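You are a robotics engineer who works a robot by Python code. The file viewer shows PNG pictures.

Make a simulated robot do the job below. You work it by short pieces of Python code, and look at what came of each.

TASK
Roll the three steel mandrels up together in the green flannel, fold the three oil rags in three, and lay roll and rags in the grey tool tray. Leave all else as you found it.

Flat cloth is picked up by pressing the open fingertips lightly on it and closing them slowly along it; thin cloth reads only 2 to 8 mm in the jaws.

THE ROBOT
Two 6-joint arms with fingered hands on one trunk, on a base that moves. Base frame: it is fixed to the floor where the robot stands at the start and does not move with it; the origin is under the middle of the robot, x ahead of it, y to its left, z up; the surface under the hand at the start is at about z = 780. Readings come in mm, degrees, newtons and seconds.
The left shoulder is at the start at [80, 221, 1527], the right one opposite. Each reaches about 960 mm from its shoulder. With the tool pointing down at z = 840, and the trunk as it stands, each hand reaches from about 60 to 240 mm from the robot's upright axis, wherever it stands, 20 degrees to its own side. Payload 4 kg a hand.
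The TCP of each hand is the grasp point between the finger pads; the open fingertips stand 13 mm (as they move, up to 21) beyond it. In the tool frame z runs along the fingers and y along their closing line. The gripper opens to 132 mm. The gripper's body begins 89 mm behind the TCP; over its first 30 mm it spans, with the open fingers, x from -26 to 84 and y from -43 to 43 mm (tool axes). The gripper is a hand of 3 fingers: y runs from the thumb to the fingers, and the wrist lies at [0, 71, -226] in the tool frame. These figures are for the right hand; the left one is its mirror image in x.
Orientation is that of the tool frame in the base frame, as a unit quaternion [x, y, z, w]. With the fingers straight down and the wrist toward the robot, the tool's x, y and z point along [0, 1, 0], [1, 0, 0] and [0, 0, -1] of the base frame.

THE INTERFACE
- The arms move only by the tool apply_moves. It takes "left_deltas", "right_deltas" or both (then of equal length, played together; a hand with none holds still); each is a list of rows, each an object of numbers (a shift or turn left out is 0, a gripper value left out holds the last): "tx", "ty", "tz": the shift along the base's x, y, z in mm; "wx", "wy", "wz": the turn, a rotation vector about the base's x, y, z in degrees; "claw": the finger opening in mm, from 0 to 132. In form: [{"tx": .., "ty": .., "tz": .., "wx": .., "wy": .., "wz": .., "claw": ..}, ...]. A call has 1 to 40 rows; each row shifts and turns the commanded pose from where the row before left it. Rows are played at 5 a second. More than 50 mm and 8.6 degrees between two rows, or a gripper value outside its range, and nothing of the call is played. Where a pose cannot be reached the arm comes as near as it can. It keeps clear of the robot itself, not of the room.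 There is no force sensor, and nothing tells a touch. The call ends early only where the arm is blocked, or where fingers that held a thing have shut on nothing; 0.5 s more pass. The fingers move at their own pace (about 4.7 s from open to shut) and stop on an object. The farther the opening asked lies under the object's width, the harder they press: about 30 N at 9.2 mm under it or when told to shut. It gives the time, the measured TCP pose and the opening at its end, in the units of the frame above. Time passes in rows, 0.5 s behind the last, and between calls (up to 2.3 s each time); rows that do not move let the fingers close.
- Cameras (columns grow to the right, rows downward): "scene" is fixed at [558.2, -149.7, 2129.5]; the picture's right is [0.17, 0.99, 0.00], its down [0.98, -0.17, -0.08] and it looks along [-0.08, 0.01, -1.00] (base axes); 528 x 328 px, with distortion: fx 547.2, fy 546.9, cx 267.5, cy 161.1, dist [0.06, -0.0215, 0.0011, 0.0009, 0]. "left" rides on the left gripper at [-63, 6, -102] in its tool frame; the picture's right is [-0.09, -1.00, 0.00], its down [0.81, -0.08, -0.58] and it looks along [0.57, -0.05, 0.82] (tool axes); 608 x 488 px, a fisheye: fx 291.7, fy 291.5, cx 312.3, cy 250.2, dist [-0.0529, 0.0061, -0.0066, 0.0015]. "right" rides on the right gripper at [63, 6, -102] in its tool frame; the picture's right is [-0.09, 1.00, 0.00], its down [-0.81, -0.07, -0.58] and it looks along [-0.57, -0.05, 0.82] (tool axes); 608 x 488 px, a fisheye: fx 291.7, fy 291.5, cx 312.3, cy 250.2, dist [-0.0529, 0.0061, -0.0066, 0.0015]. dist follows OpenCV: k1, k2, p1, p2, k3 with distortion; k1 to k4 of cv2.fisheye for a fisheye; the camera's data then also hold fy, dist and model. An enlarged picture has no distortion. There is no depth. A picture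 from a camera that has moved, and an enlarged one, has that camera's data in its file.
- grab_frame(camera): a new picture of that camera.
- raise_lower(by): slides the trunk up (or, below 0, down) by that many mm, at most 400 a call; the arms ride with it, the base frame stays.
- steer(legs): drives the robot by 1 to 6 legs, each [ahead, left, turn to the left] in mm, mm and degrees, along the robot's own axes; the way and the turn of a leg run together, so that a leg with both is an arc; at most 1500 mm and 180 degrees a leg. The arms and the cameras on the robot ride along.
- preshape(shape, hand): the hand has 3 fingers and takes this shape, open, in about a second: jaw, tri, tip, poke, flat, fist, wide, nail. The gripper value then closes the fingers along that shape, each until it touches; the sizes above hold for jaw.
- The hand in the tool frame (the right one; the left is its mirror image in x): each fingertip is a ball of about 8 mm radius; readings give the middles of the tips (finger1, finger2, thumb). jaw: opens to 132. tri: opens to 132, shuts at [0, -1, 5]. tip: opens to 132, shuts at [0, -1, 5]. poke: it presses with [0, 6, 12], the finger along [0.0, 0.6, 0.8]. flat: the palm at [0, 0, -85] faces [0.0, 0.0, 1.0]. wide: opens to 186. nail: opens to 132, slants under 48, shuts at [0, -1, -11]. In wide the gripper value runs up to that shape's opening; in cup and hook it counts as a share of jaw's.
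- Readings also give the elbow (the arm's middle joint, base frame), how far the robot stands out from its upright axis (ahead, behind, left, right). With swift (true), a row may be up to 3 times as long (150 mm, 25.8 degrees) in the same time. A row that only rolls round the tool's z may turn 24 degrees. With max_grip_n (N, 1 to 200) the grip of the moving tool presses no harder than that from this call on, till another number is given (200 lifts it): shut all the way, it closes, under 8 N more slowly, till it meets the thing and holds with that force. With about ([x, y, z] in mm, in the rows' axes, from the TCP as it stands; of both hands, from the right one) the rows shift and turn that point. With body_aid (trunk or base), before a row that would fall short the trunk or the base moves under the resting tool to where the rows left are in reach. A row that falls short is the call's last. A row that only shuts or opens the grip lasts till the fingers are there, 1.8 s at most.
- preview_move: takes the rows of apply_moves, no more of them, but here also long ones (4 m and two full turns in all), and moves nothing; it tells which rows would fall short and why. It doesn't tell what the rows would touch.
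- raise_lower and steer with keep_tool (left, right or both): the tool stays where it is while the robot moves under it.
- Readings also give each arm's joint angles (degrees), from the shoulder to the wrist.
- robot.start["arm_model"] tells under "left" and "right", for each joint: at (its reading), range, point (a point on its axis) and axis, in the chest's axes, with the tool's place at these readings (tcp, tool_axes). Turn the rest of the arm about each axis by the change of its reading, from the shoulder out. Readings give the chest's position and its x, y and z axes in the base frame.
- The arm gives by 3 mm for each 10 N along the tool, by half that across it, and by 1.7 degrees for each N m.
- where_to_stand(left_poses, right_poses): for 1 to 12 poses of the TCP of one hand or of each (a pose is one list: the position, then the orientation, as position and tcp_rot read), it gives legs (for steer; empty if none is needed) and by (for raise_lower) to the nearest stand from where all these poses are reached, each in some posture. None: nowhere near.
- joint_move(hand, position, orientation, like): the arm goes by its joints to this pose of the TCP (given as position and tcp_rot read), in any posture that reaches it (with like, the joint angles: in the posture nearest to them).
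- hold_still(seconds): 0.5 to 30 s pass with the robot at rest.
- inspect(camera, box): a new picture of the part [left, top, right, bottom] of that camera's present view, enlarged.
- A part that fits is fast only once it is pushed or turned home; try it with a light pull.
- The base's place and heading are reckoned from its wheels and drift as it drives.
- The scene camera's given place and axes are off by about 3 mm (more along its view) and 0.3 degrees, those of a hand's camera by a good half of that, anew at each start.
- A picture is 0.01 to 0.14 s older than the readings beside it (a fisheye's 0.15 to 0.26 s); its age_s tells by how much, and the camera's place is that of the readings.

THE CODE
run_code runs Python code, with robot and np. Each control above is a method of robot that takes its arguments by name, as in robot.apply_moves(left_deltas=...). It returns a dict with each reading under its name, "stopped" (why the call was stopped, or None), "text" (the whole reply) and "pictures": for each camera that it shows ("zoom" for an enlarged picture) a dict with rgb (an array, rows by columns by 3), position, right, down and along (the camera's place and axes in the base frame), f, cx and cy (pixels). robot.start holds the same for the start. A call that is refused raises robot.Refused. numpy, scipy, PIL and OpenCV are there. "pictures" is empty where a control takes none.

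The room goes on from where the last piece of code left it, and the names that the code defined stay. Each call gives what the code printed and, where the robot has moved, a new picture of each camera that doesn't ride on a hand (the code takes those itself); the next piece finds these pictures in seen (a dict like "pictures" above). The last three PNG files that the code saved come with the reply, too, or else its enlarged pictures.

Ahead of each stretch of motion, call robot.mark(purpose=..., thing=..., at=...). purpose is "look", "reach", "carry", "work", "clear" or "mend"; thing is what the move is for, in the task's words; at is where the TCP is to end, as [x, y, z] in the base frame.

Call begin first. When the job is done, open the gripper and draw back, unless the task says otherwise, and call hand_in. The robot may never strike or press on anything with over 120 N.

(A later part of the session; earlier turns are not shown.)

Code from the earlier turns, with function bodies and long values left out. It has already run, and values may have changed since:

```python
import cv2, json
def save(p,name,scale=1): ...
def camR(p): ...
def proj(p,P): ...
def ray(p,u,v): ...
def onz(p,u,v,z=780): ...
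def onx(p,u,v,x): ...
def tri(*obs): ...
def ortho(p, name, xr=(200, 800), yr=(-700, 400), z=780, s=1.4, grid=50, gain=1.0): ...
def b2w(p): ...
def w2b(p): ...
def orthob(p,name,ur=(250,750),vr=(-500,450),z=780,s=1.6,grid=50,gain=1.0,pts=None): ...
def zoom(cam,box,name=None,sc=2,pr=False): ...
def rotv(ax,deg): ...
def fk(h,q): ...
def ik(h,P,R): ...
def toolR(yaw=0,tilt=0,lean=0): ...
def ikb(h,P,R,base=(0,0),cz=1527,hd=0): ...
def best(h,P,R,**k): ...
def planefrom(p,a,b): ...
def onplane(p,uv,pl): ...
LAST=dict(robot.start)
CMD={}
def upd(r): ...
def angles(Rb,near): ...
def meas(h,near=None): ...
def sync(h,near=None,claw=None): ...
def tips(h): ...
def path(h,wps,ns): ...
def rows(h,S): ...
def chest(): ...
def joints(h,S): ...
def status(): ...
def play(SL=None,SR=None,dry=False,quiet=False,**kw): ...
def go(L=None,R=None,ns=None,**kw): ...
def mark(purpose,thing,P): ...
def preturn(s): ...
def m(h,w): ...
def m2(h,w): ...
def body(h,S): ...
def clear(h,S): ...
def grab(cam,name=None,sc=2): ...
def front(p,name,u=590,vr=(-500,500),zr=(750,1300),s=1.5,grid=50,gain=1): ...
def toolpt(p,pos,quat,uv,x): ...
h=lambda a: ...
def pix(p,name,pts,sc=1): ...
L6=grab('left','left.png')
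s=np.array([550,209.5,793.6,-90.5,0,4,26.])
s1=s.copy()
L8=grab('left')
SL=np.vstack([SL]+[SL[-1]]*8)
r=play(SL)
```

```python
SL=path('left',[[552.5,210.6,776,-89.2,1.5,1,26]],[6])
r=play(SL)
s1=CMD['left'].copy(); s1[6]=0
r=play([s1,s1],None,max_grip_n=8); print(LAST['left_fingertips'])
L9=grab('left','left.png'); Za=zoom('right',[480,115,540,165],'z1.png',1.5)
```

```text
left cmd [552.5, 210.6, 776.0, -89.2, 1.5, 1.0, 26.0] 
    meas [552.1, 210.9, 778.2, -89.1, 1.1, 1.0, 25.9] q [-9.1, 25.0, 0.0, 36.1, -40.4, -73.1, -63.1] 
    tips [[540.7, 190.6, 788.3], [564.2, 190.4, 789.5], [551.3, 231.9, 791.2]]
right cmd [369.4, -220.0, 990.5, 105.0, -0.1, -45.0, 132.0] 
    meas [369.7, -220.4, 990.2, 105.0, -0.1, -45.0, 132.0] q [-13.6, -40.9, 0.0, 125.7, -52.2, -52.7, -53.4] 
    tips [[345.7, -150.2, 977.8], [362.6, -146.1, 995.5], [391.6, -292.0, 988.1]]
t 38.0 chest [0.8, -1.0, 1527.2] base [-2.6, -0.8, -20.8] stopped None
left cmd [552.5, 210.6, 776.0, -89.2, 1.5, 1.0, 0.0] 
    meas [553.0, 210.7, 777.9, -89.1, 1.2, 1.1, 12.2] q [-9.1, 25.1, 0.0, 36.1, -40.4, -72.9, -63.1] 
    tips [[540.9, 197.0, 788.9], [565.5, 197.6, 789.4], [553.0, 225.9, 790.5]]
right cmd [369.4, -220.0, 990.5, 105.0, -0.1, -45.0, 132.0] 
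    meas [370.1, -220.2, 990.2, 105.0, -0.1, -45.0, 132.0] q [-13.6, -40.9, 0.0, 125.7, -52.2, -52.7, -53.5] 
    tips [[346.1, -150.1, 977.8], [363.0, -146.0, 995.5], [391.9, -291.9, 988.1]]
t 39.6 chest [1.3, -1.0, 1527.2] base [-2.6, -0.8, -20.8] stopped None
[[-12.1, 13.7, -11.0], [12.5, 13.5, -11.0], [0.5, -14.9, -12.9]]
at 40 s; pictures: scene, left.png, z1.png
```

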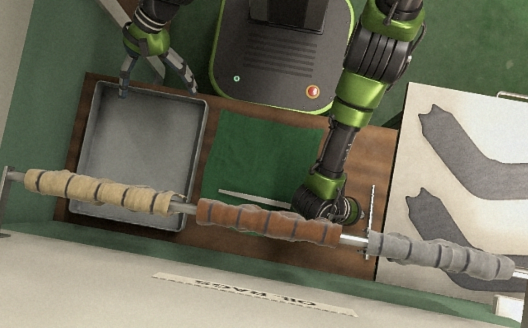

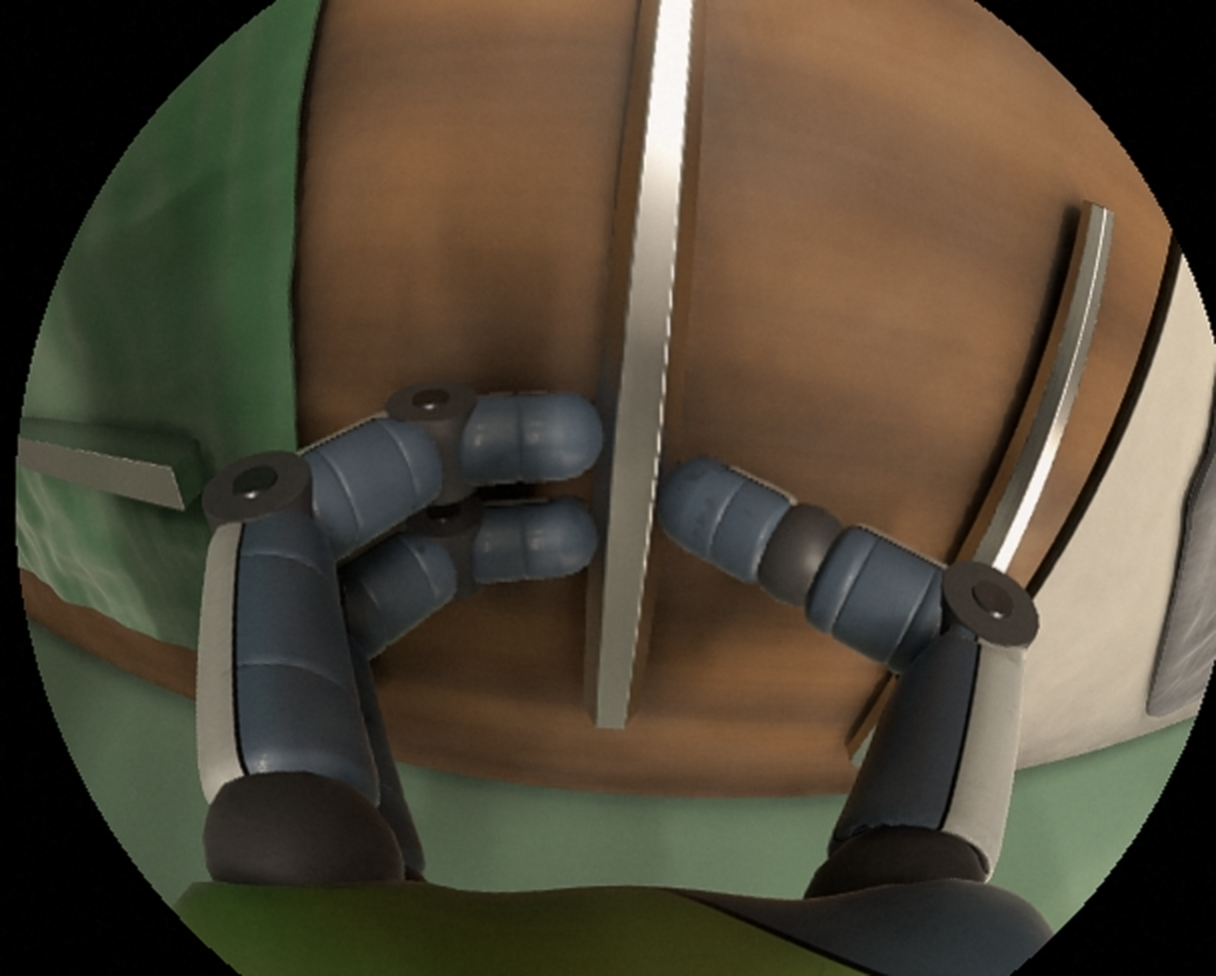

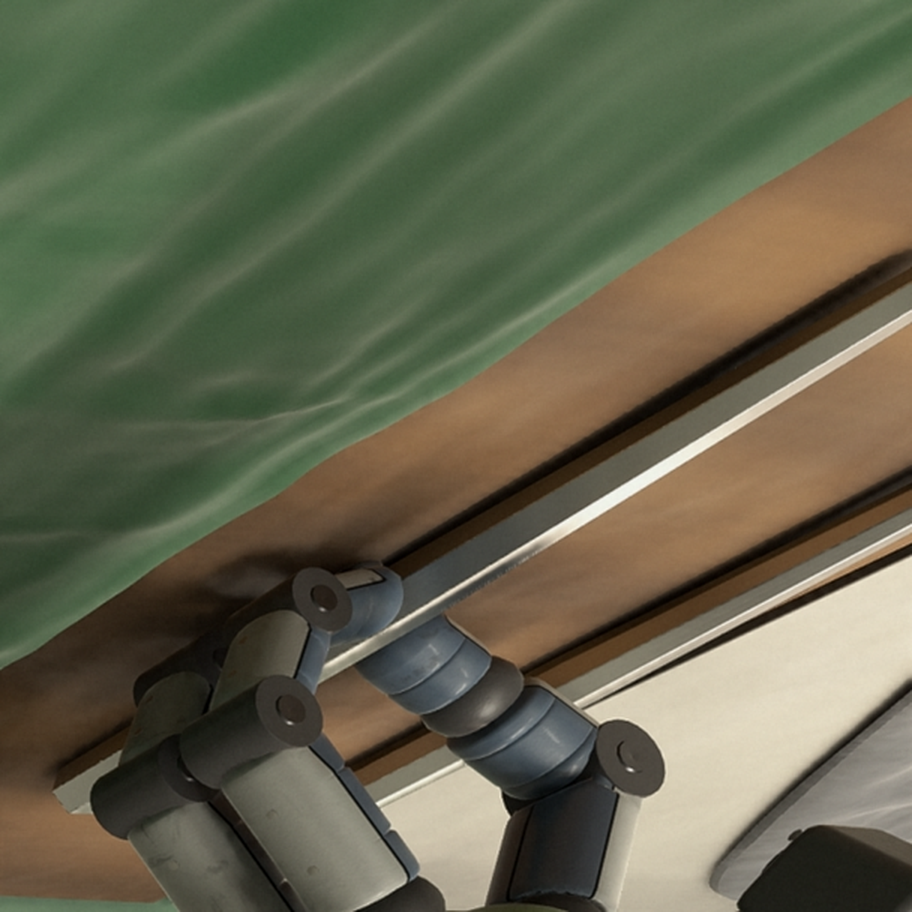

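```python
mark('carry','hexagonal steel mandrel',[540,4,785])
s=CMD['left'].copy(); SL=[s+np.array([-du,0,dz,0,0,0,0]) for du,dz in ((0,4),(0,10),(1,17),(4,24),(8,30))]
r=play(SL); print(LAST['left_fingertips'])
L9=grab('left','left.png'); Za=zoom('right',[470,110,550,180],'z1.png',1.5)
```

```text
STOPPED stopped in row 5 (left hand): the held thing left the tool; the commanded pose is now the measured one
time_s: 41.1
left_position: [583.3, 7.5, 805.8]
left_tcp_rot: [0.985, -0.169, 0.007, 0.013]
left_opening: 0.0
left_shape: nail
left_fingertips: [[-12.1, 4.8, -10.1], [12.3, 5.3, -11.4], [0.2, -5.7, -12.2]]
left_joint angles: [-9.3, 18.8, 0.0, 51.5, -38.8, -80.1, -69.0]
left_elbow: [288.0, 101.0, 1185.0]
right_position: [270.0, -335.3, 990.3]
right_tcp_rot: [0.042, 0.923, -0.018, 0.381]
right_opening: 132.0
right_shape: jaw
right_fingertips: [[12.2, 74.0, 5.1], [-12.6, 73.5, 4.9], [-0.2, -74.9, 3.4]]
right_joint angles: [-13.6, -40.9, 0.0, 125.7, -52.2, -52.7, -53.5]
right_elbow: [-218.0, -209.0, 1219.0]
left joints allow a turn about the tool's z of: [80.0, -70.0]
trunk travel left (down, up): [-780.0, 60.0]
robot x, y, heading: [-2.6, -0.8, -20.8]
stands out: [590.0, 290.0, 300.0, 330.0]
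chest position: [1.3, -0.9, 1527.2]
chest axes: [[0.9369, -0.3497, -0.001], [0.3497, 0.9369, 0.0002], [0.0009, -0.0006, 1.0]]
stopped in row 5 (left hand): the held thing left the tool; the commanded pose is now the measured one
left cmd [544.5, 210.6, 806.0, -89.2, 1.5, 1.0, 0.0] 
    meas [544.1, 210.4, 805.8, -89.1, 1.3, 1.0, 0.0] q [-9.3, 18.8, 0.0, 51.5, -38.8, -80.1, -69.0] 
    tips [[531.9, 205.6, 815.8], [556.3, 205.5, 817.5], [544.0, 216.3, 817.9]]
right cmd [369.4, -220.0, 990.5, 105.0, -0.1, -45.0, 132.0] 
    meas [369.9, -220.2, 990.3, 105.2, -0.1, -44.9, 132.0] q [-13.6, -40.9, 0.0, 125.7, -52.2, -52.7, -53.5] 
    tips [[345.7, -150.1, 978.0], [362.7, -146.0, 995.6], [392.0, -291.8, 988.1]]
t 41.1 chest [1.3, -0.9, 1527.2] base [-2.6, -0.8, -20.8] stopped stopped in row 5 (left hand): the held thing left the tool; the commanded pose is now the measured one
[[-12.1, 4.8, -10.1], [12.3, 5.3, -11.4], [0.2, -5.7, -12.2]]
at 41 s; pictures: scene, left.png, z1.png
```

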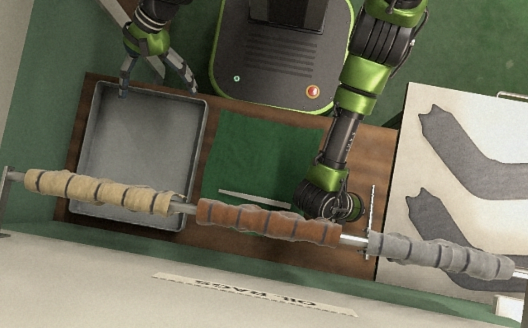

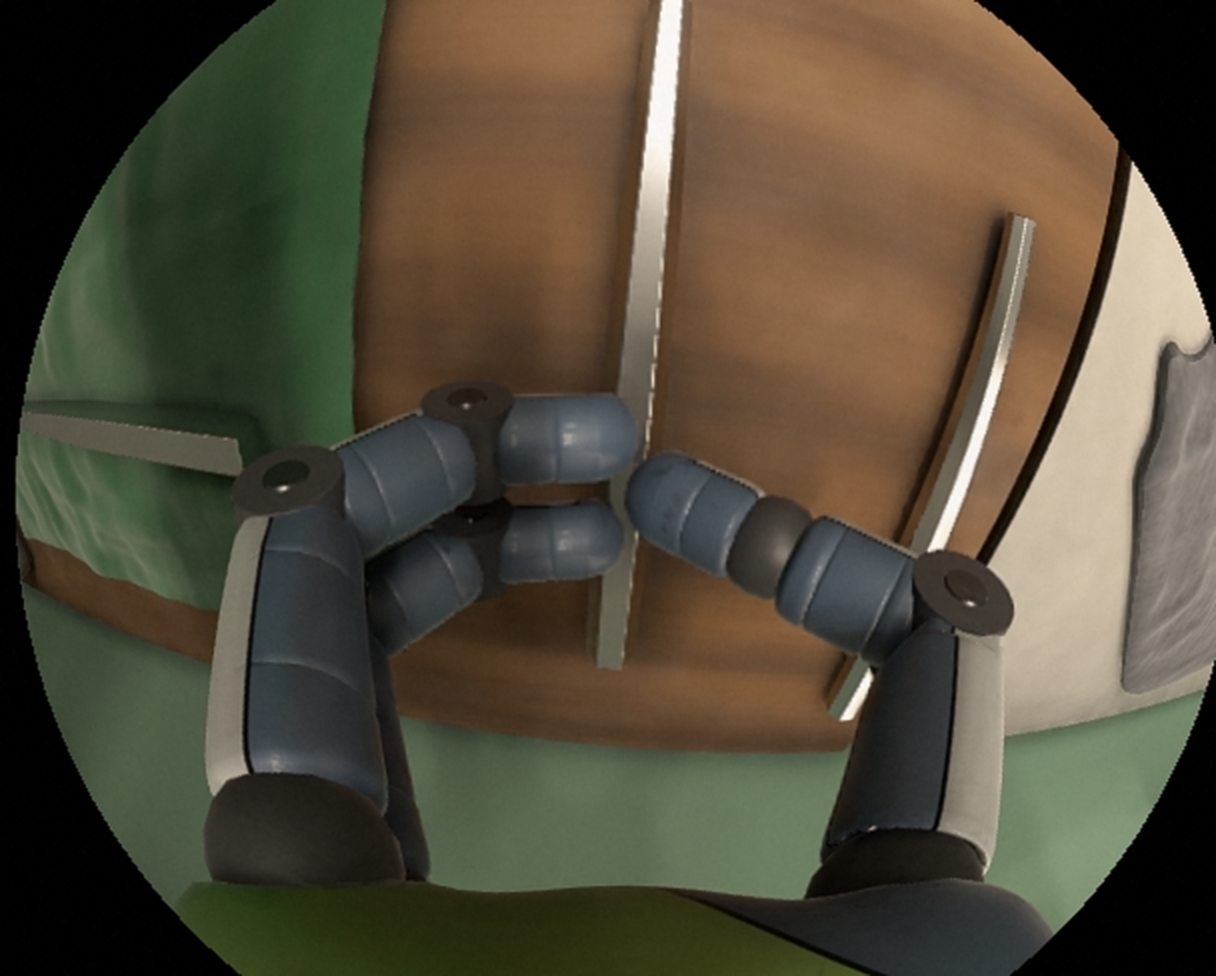

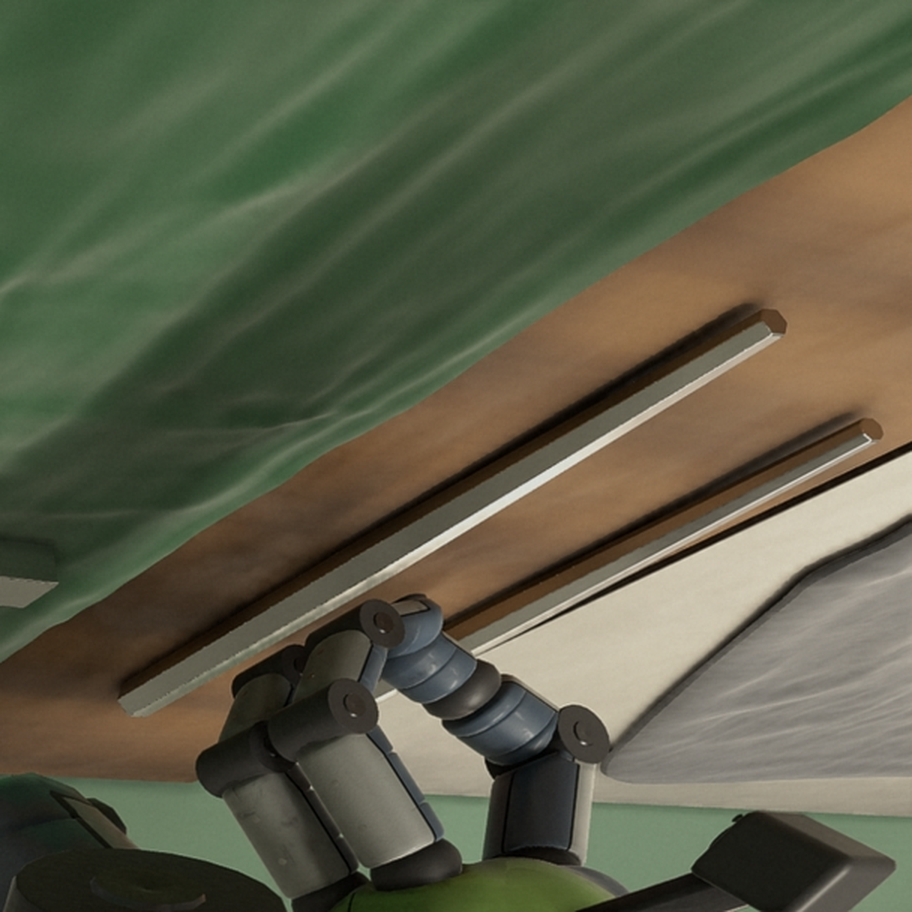

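```python
sync('left',claw=0)
mark('mend','hexagonal steel mandrel',[553,210.6,789])
r=go([[545,210.6,826,-89.2,1.5,1,0]],None,[3],quiet=True)
r=robot.preshape(shape='jaw',hand='left'); upd(r); sync('left',claw=LAST['left_opening']); print(LAST['left_opening'],LAST['left_fingertips'])
SL=path('left',[[551,210.6,815,-89.2,1.5,0.5,25]],[16]); SL[:,6]=25
r=play(SL); print(LAST['left_fingertips'])
L9=grab('left'); orthob(L9,'o1.png',ur=(420,690),vr=(140,340),z=793,s=3.6,grid=20);
```

```text
130.7 [[-12.0, 70.1, 6.8], [11.5, 69.0, 6.5], [-0.2, -73.5, 4.8]]
left cmd [551.0, 210.6, 815.0, -89.2, 1.5, 0.5, 25.0] 
    meas [551.6, 210.8, 815.1, -89.1, 1.8, 0.5, 24.6] q [-8.8, 19.6, 0.0, 52.2, -38.1, -81.1, -70.7] 
    tips [[540.2, 191.1, 810.5], [563.3, 191.3, 810.6], [551.5, 232.4, 810.5]]
right cmd [369.4, -220.0, 990.5, 105.0, -0.1, -45.0, 132.0] 
    meas [370.1, -220.2, 990.2, 105.0, -0.1, -44.9, 132.0] q [-13.6, -41.0, 0.0, 125.7, -52.3, -52.7, -53.4] 
    tips [[346.0, -150.1, 977.8], [363.0, -146.0, 995.4], [391.9, -291.9, 988.1]]
t 48.6 chest [1.7, -1.0, 1527.2] base [-2.6, -0.8, -20.8] stopped None
[[-11.8, 19.4, 5.1], [11.3, 19.5, 5.2], [0.2, -21.7, 3.9]]
at 49 s; pictures: scene, o1.png
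```

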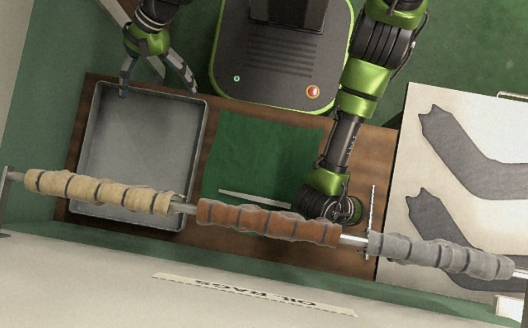

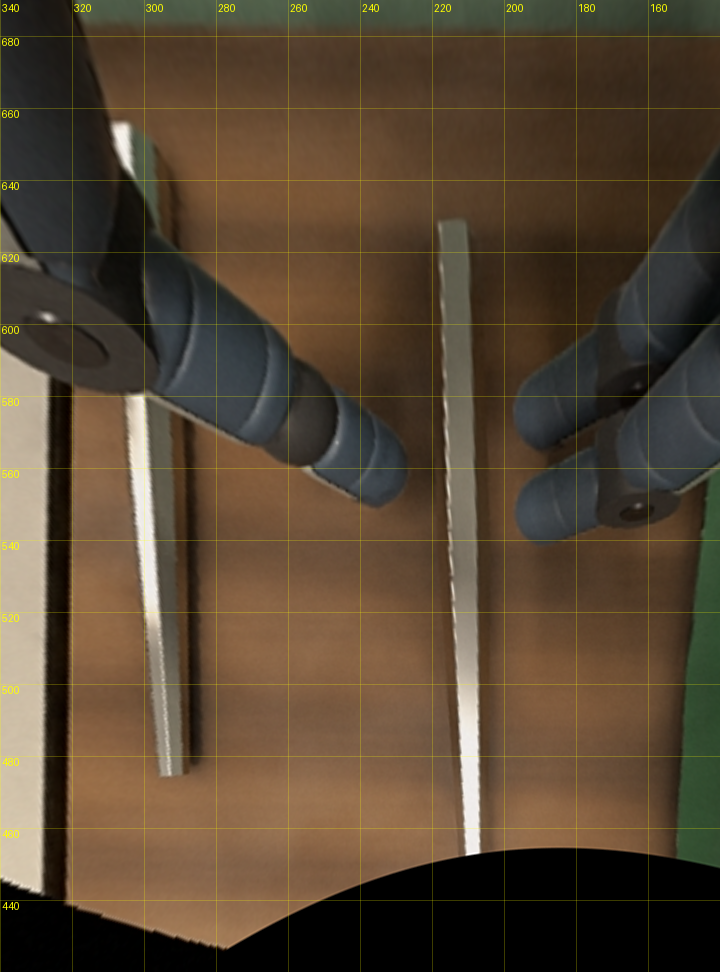

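```python
SL=path('left',[[552.5,211.2,786.5,-88.3,2,0,21]],[6]); SL[:,6]=21
r=play(SL); print(LAST['left_fingertips'])
s1=CMD['left'].copy(); s1[6]=0
r=play([s1,s1],None,max_grip_n=20); print(LAST['left_fingertips'])
Za=zoom('left',[250,150,370,270],'z1.png',1.5); Za=zoom('right',[490,120,530,155],'z2.png',1.5)
```

```text
left cmd [552.5, 211.2, 786.5, -88.3, 2.0, 0.0, 21.0] 
    meas [553.7, 212.9, 792.2, -88.4, 1.5, -0.1, 22.4] q [-8.6, 24.3, 0.0, 40.2, -39.0, -76.3, -66.1] 
    tips [[542.1, 199.3, 787.8], [566.2, 199.4, 787.6], [553.4, 228.3, 791.0]]
right cmd [369.4, -220.0, 990.5, 105.0, -0.1, -45.0, 132.0] 
    meas [369.1, -220.0, 990.5, 105.0, -0.1, -45.0, 132.0] q [-13.6, -40.9, 0.0, 125.7, -52.2, -52.7, -53.4] 
    tips [[345.1, -149.9, 978.1], [362.1, -145.8, 995.8], [391.0, -291.7, 988.4]]
t 50.7 chest [-0.4, -0.3, 1527.2] base [-2.6, -0.7, -20.8] stopped None
[[-12.0, 13.1, 4.8], [12.1, 13.7, 4.9], [0.1, -15.5, 0.8]]
left cmd [552.5, 211.2, 786.5, -88.3, 2.0, 0.0, 0.0] 
    meas [553.7, 212.5, 792.7, -88.4, 1.6, -0.1, 20.0] q [-8.5, 24.3, 0.0, 40.3, -38.9, -76.4, -66.3] 
    tips [[542.1, 199.0, 788.3], [566.6, 199.6, 789.0], [553.3, 228.7, 790.0]]
right cmd [369.4, -220.0, 990.5, 105.0, -0.1, -45.0, 132.0] 
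    meas [368.8, -220.4, 990.6, 105.0, -0.1, -45.0, 132.0] q [-13.6, -40.9, 0.0, 125.7, -52.2, -52.7, -53.4] 
    tips [[344.8, -150.2, 978.2], [361.8, -146.1, 995.9], [390.7, -292.0, 988.5]]
t 51.5 chest [-0.8, -0.4, 1527.3] base [-2.6, -0.8, -20.8] stopped None
[[-12.0, 13.1, 4.8], [12.5, 13.2, 4.1], [0.0, -16.2, 2.2]]
at 52 s; pictures: scene, z1.png, z2.png
```

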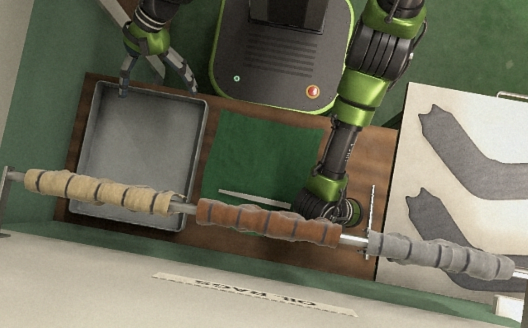

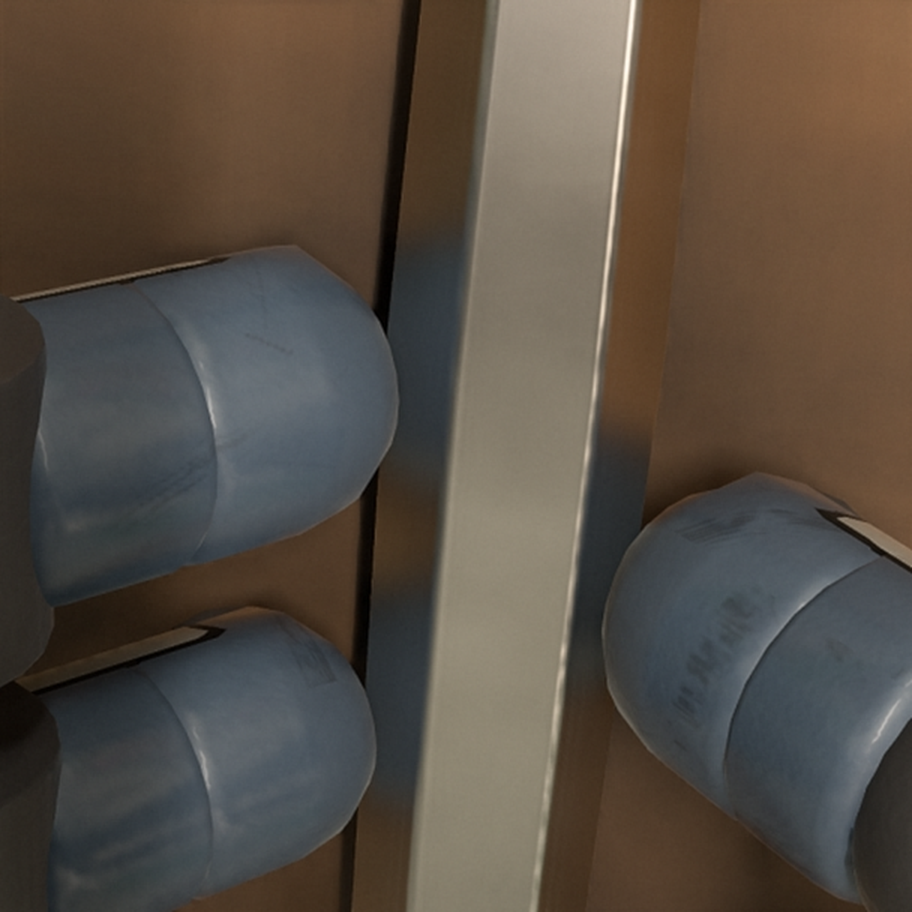

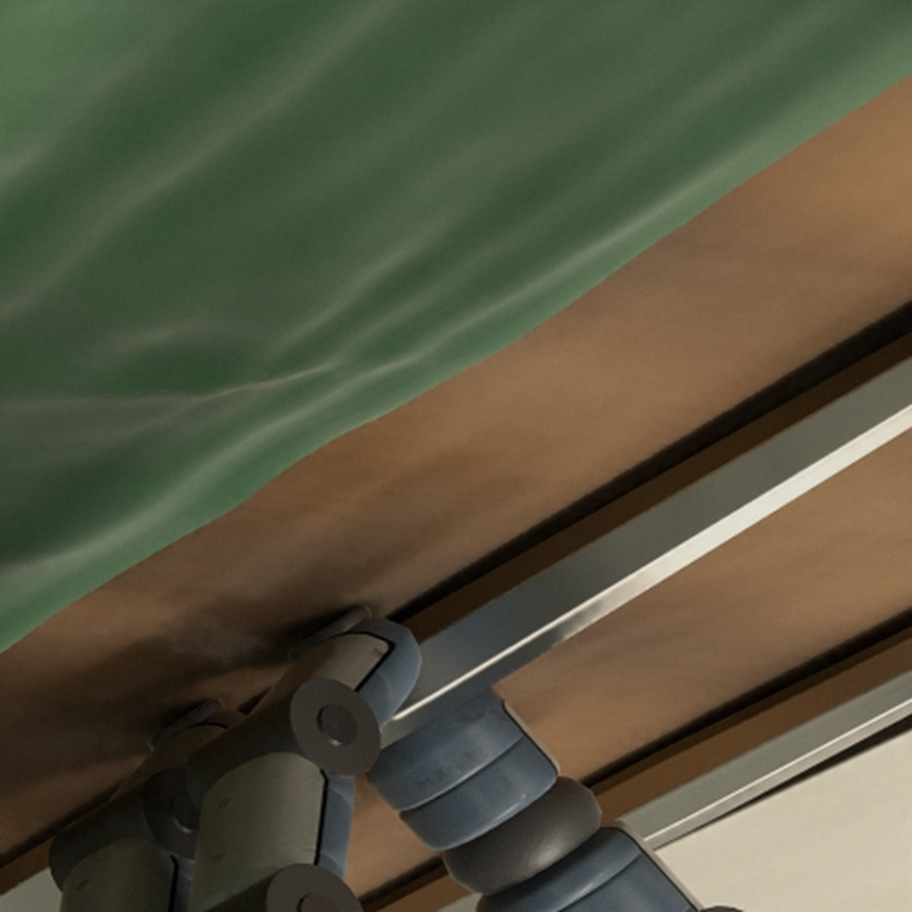

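```python
s=CMD['left'].copy(); SL=[s+np.array([0,0,dz,0,0,0,0]) for dz in (1,2,2.8,3.4,4,4,4)]
r=play(SL); print(LAST['left_fingertips'])
Za=zoom('left',[250,150,370,270],'z1.png',1.2); Za=zoom('right',[490,120,530,155],'z2.png',1.2)
```

```text
left cmd [552.5, 211.2, 790.5, -88.3, 2.0, 0.0, 0.0] 
    meas [553.8, 212.5, 793.0, -88.4, 1.9, -0.2, 19.7] q [-8.4, 23.8, 0.0, 41.4, -38.6, -76.6, -66.8] 
    tips [[542.1, 198.9, 788.7], [566.6, 199.5, 789.3], [553.3, 228.6, 790.3]]
right cmd [369.4, -220.0, 990.5, 105.0, -0.1, -45.0, 132.0] 
    meas [369.8, -220.2, 990.5, 105.0, -0.1, -45.0, 132.0] q [-13.6, -40.9, 0.0, 125.7, -52.2, -52.8, -53.5] 
    tips [[345.7, -150.1, 978.1], [362.7, -146.0, 995.8], [391.6, -291.9, 988.4]]
t 53.0 chest [0.9, -0.7, 1527.2] base [-2.6, -0.8, -20.8] stopped None
[[-12.0, 13.1, 4.8], [12.5, 13.2, 4.1], [0.0, -16.2, 2.2]]
at 53 s; pictures: scene, z1.png, z2.png
```

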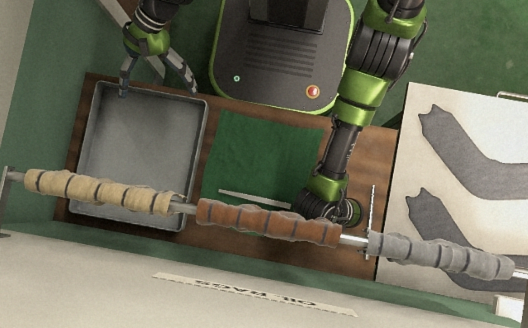

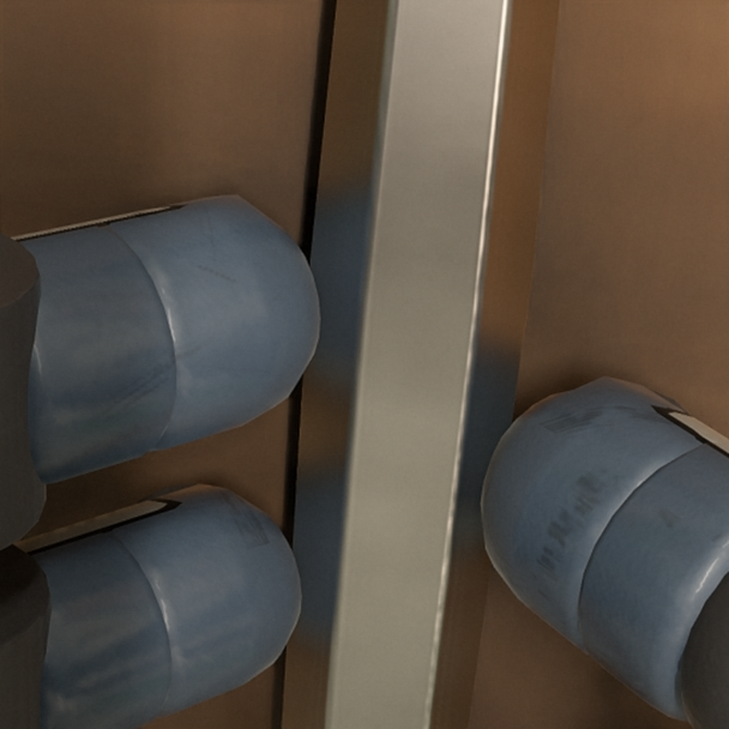

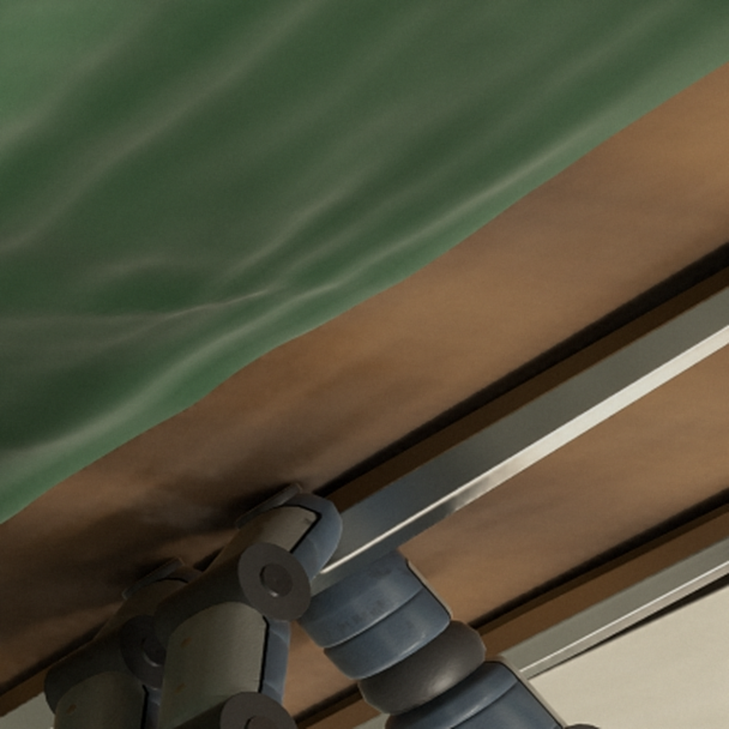

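```python
s=CMD['left'].copy(); SL=[s+np.array([0,0,dz,0,0,0,0]) for dz in (1,2,3,4,5.5,7.5,10)]
r=play(SL); print(LAST['left_fingertips'])
Za=zoom('left',[250,150,370,270],'z1.png',1.2); Za=zoom('right',[480,115,540,165],'z2.png',1.2)
```

```text
left cmd [552.5, 211.2, 800.5, -88.3, 2.0, 0.0, 0.0] 
    meas [552.7, 211.2, 800.8, -88.5, 2.3, -0.3, 11.1] q [-8.5, 22.2, 0.0, 45.5, -37.9, -78.6, -68.6] 
    tips [[540.8, 201.3, 797.1], [565.4, 201.0, 797.1], [552.2, 222.3, 798.1]]
right cmd [369.4, -220.0, 990.5, 105.0, -0.1, -45.0, 132.0] 
    meas [370.1, -220.2, 990.3, 105.0, -0.1, -44.9, 132.0] q [-13.6, -41.0, 0.0, 125.7, -52.2, -52.8, -53.4] 
    tips [[346.0, -150.1, 977.9], [363.0, -146.0, 995.5], [391.9, -291.9, 988.2]]
t 55.0 chest [1.7, -1.1, 1527.2] base [-2.6, -0.8, -20.8] stopped None
[[-12.2, 9.4, 4.1], [12.4, 10.4, 4.0], [-0.2, -11.2, 2.3]]
at 55 s; pictures: scene, z1.png, z2.png
```

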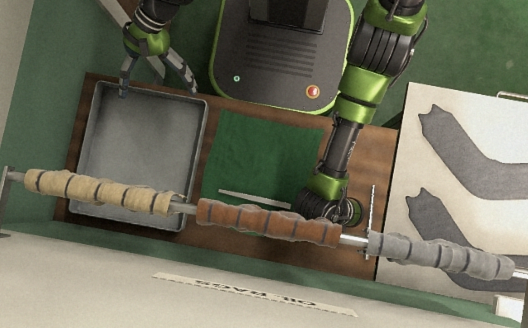

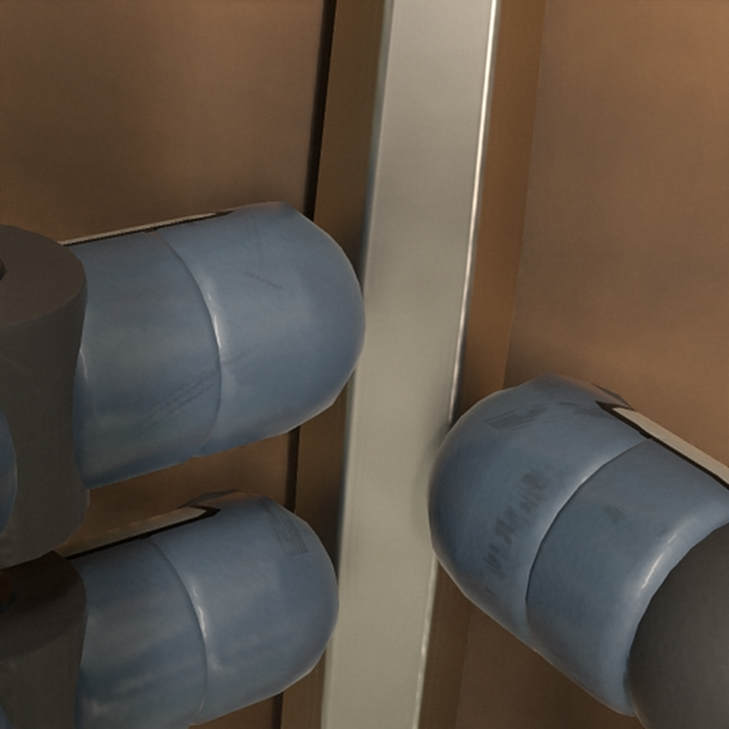

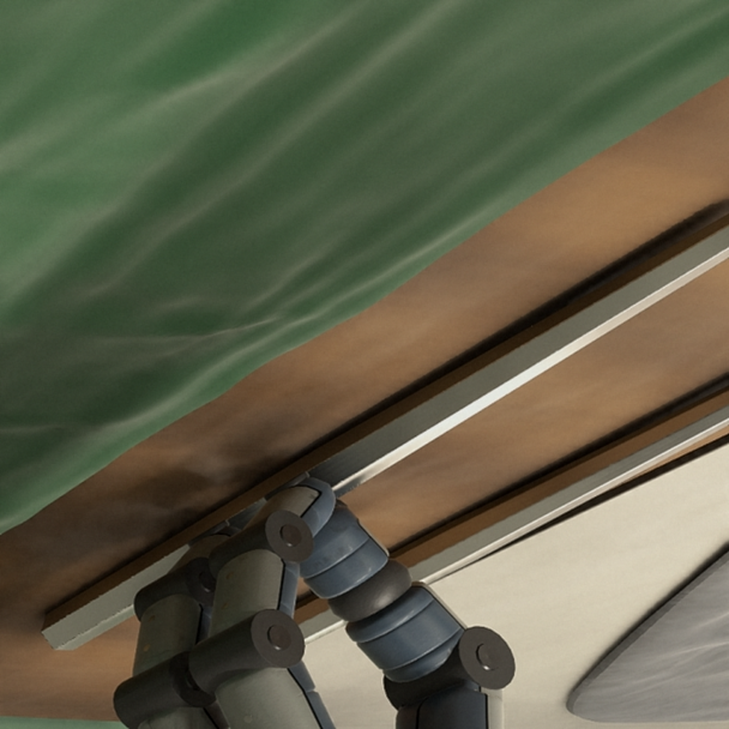

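```python
ZL=zoom('left',[60,20,300,330]); ZR=zoom('right',[440,90,560,175]); La=grab('left'); Ra=grab('right')
def edge_v(p,us,vr,z):
    out=[]
    for u in us:
        vs=np.arange(vr[0],vr[1],0.1); uv=proj(p,b2w(np.stack([np.full(len(vs),u),vs,np.full(len(vs),z)],1))).astype(np.float32)
        c=cv2.remap(p['rgb'],uv[:,0][None],uv[:,1][None],cv2.INTER_LINEAR)[0].astype(float)
        g=(c[:,1]-c[:,0])/(c.sum(1)+10); i=np.where(g>0.02)[0]
        out.append(vs[i[-1]] if len(i) else np.nan)
    return np.array(out)
us=np.arange(440,640,10.)
best_=[]
E={z:(edge_v(La,us,(120,175),z),edge_v(L6,us,(120,175),z),edge_v(ZR,us,(120,175),z)) for z in np.arange(780,790.1,0.5)}
for i,u in enumerate(us):
    o=[]
    for k in (0,1):
        z=min(E,key=lambda z: abs(E[z][k][i]-E[z][2][i]) if np.isfinite(E[z][k][i]-E[z][2][i]) else 99); o.append((z,round(E[z][k][i],1)))
    print(u,o)
Za=zoom('right',[440,115,500,165],'z2.png',1.5); Zb=zoom('left',[80,150,220,290],'z1.png',1.5)
```

```text
440.0 [(np.float64(780.0), np.float64(nan)), (np.float64(784.5), np.float64(149.7))]
450.0 [(np.float64(790.0), np.float64(131.7)), (np.float64(784.0), np.float64(149.6))]
460.0 [(np.float64(785.0), np.float64(148.1)), (np.float64(784.0), np.float64(149.6))]
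470.0 [(np.float64(785.5), np.float64(147.9)), (np.float64(784.0), np.float64(149.5))]
480.0 [(np.float64(786.0), np.float64(147.3)), (np.float64(785.0), np.float64(149.3))]
490.0 [(np.float64(785.5), np.float64(146.8)), (np.float64(784.5), np.float64(148.8))]
500.0 [(np.float64(784.5), np.float64(145.8)), (np.float64(784.0), np.float64(146.8))]
510.0 [(np.float64(784.5), np.float64(144.9)), (np.float64(783.5), np.float64(160.8))]
520.0 [(np.float64(785.5), np.float64(143.9)), (np.float64(780.0), np.float64(164.1))]
530.0 [(np.float64(785.0), np.float64(142.8)), (np.float64(780.0), np.float64(157.3))]
540.0 [(np.float64(784.5), np.float64(141.5)), (np.float64(782.5), np.float64(147.0))]
550.0 [(np.float64(786.0), np.float64(140.7)), (np.float64(784.5), np.float64(162.3))]
560.0 [(np.float64(780.0), np.float64(174.9)), (np.float64(780.0), np.float64(162.9))]
570.0 [(np.float64(780.0), np.float64(174.3)), (np.float64(789.0), np.float64(131.7))]
580.0 [(np.float64(780.5), np.float64(168.3)), (np.float64(780.5), np.float64(148.1))]
590.0 [(np.float64(780.0), np.float64(174.9)), (np.float64(783.5), np.float64(140.6))]
600.0 [(np.float64(780.0), np.float64(174.9)), (np.float64(781.0), np.float64(143.7))]
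610.0 [(np.float64(780.0), np.float64(174.9)), (np.float64(780.5), np.float64(144.6))]
620.0 [(np.float64(781.0), np.float64(165.9)), (np.float64(781.0), np.float64(145.8))]
630.0 [(np.float64(780.0), np.float64(161.4)), (np.float64(782.0), np.float64(147.0))]
at 55 s; pictures: z2.png, z1.png
```

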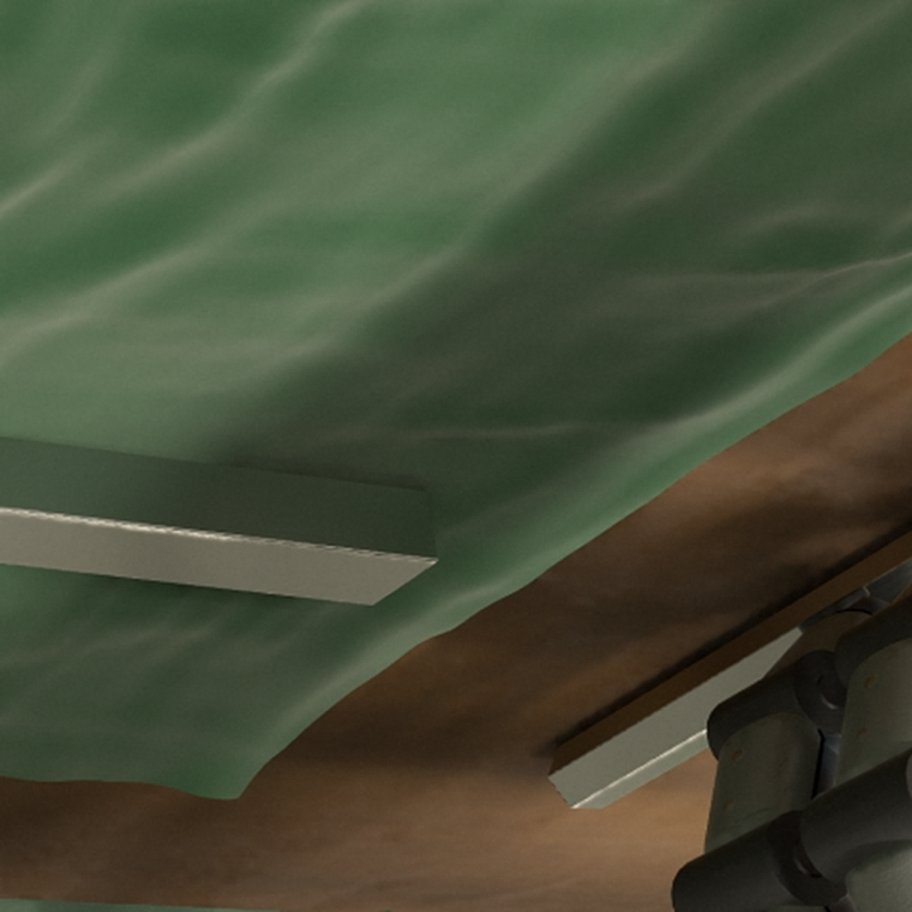

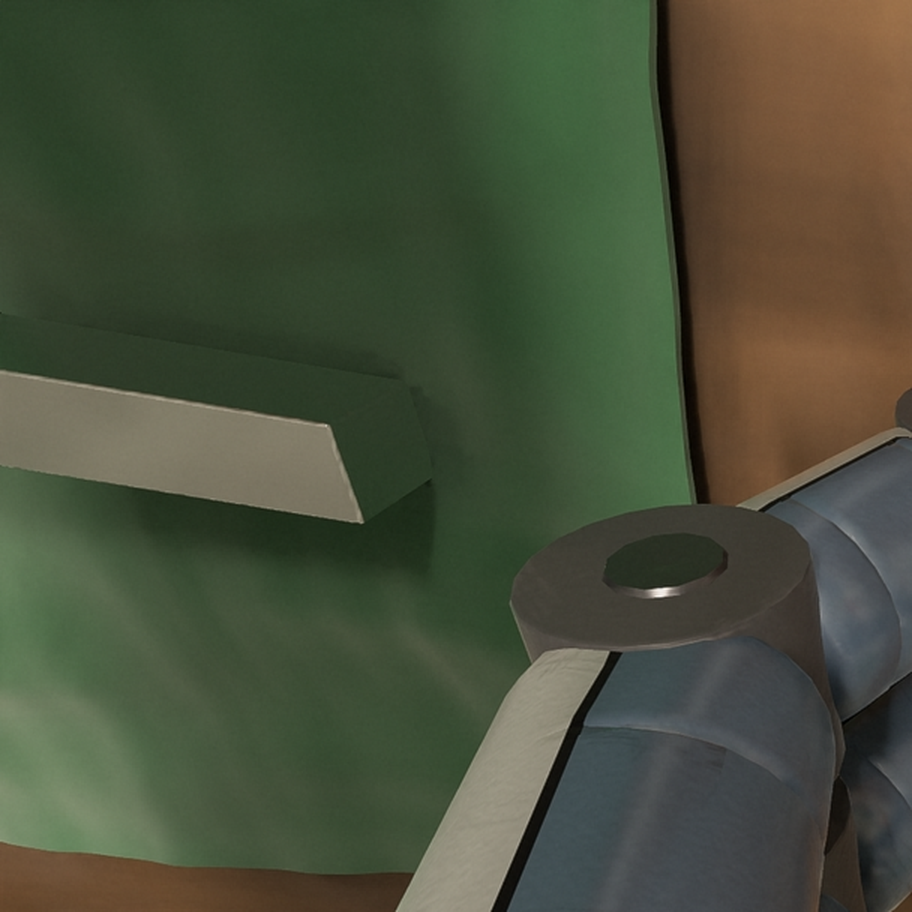

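```python
f=lambda a:(a[0]/1.5-.17,a[1]/1.5-.17)
for nm,a,b in (('sq near top',(436,561),(329,425)),('sq far top',(373,604),(362,522)),('sq near bottom',(425,489),(401,379))):
    X,res=tri((Za,*f(a)),(Zb,*f(b))); print(nm,np.round(w2b(X),1),np.round(res,2))
Zc=zoom('left',[270,290,340,380],'z1.png',1.5); Zd=zoom('right',[470,135,500,165],'z2.png',1.5)
```

```text
sq near top [554.7 104.7 794.4] [0.48 0.48]
sq far top [567.1 104.1 794.5] [0.32 0.32]
sq near bottom [554.1 104.4 781.9] [0.23 0.23]
at 55 s; pictures: z1.png, z2.png
```

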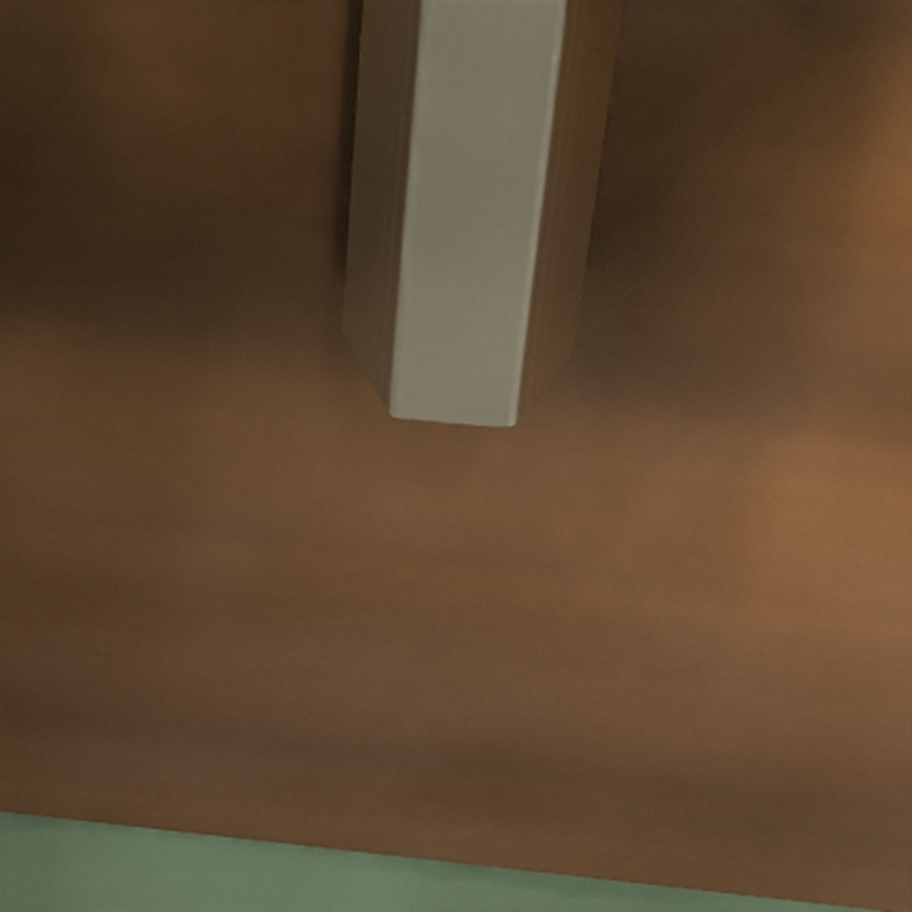

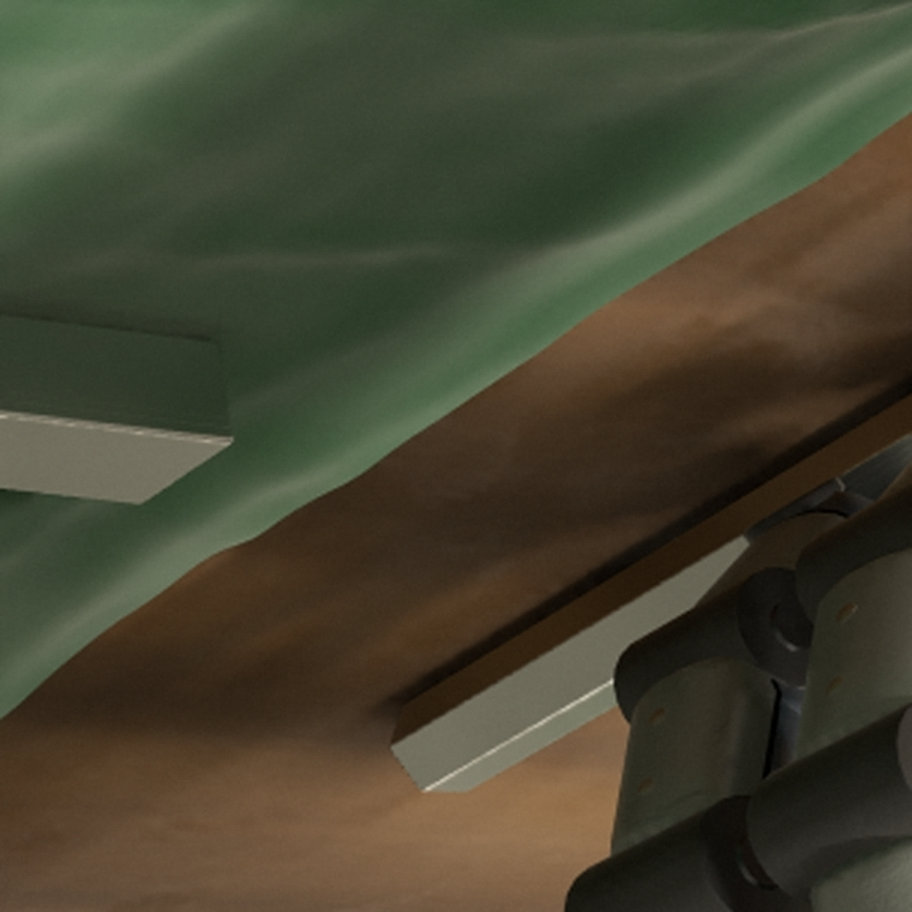

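```python
for nm,a,b in (('hex top right',(391,415),(425,791)),('hex top left',(515,426),(463,791)),('hex side right',(344,331),(391,746))):
    X,res=tri((Zc,*f(a)),(Zd,*f(b))); print(nm,np.round(w2b(X),1),np.round(res,2))
print(np.round(w2b(onz(Zc,*f((344,331)),787)),1),np.round(w2b(onz(Zc,*f((575,352)),787)),1))
Ze=zoom('left',[380,60,520,360],'z1.png',1.5)
Zs=zoom('scene',[335,175,405,270]); orthob(Zs,'o3.png',ur=(440,700),vr=(190,370),z=787,s=4.4,grid=20);
```

```text
hex top right [628.3 211.4 794.2] [0.3 0.3]
hex top left [629.4 219.5 793.2] [0.36 0.36]
hex side right [628.9 207.7 787.1] [0.17 0.17]
[628.8 207.7 787. ] [628.4 223.3 787. ]
at 55 s; pictures: z1.png, o3.png
```

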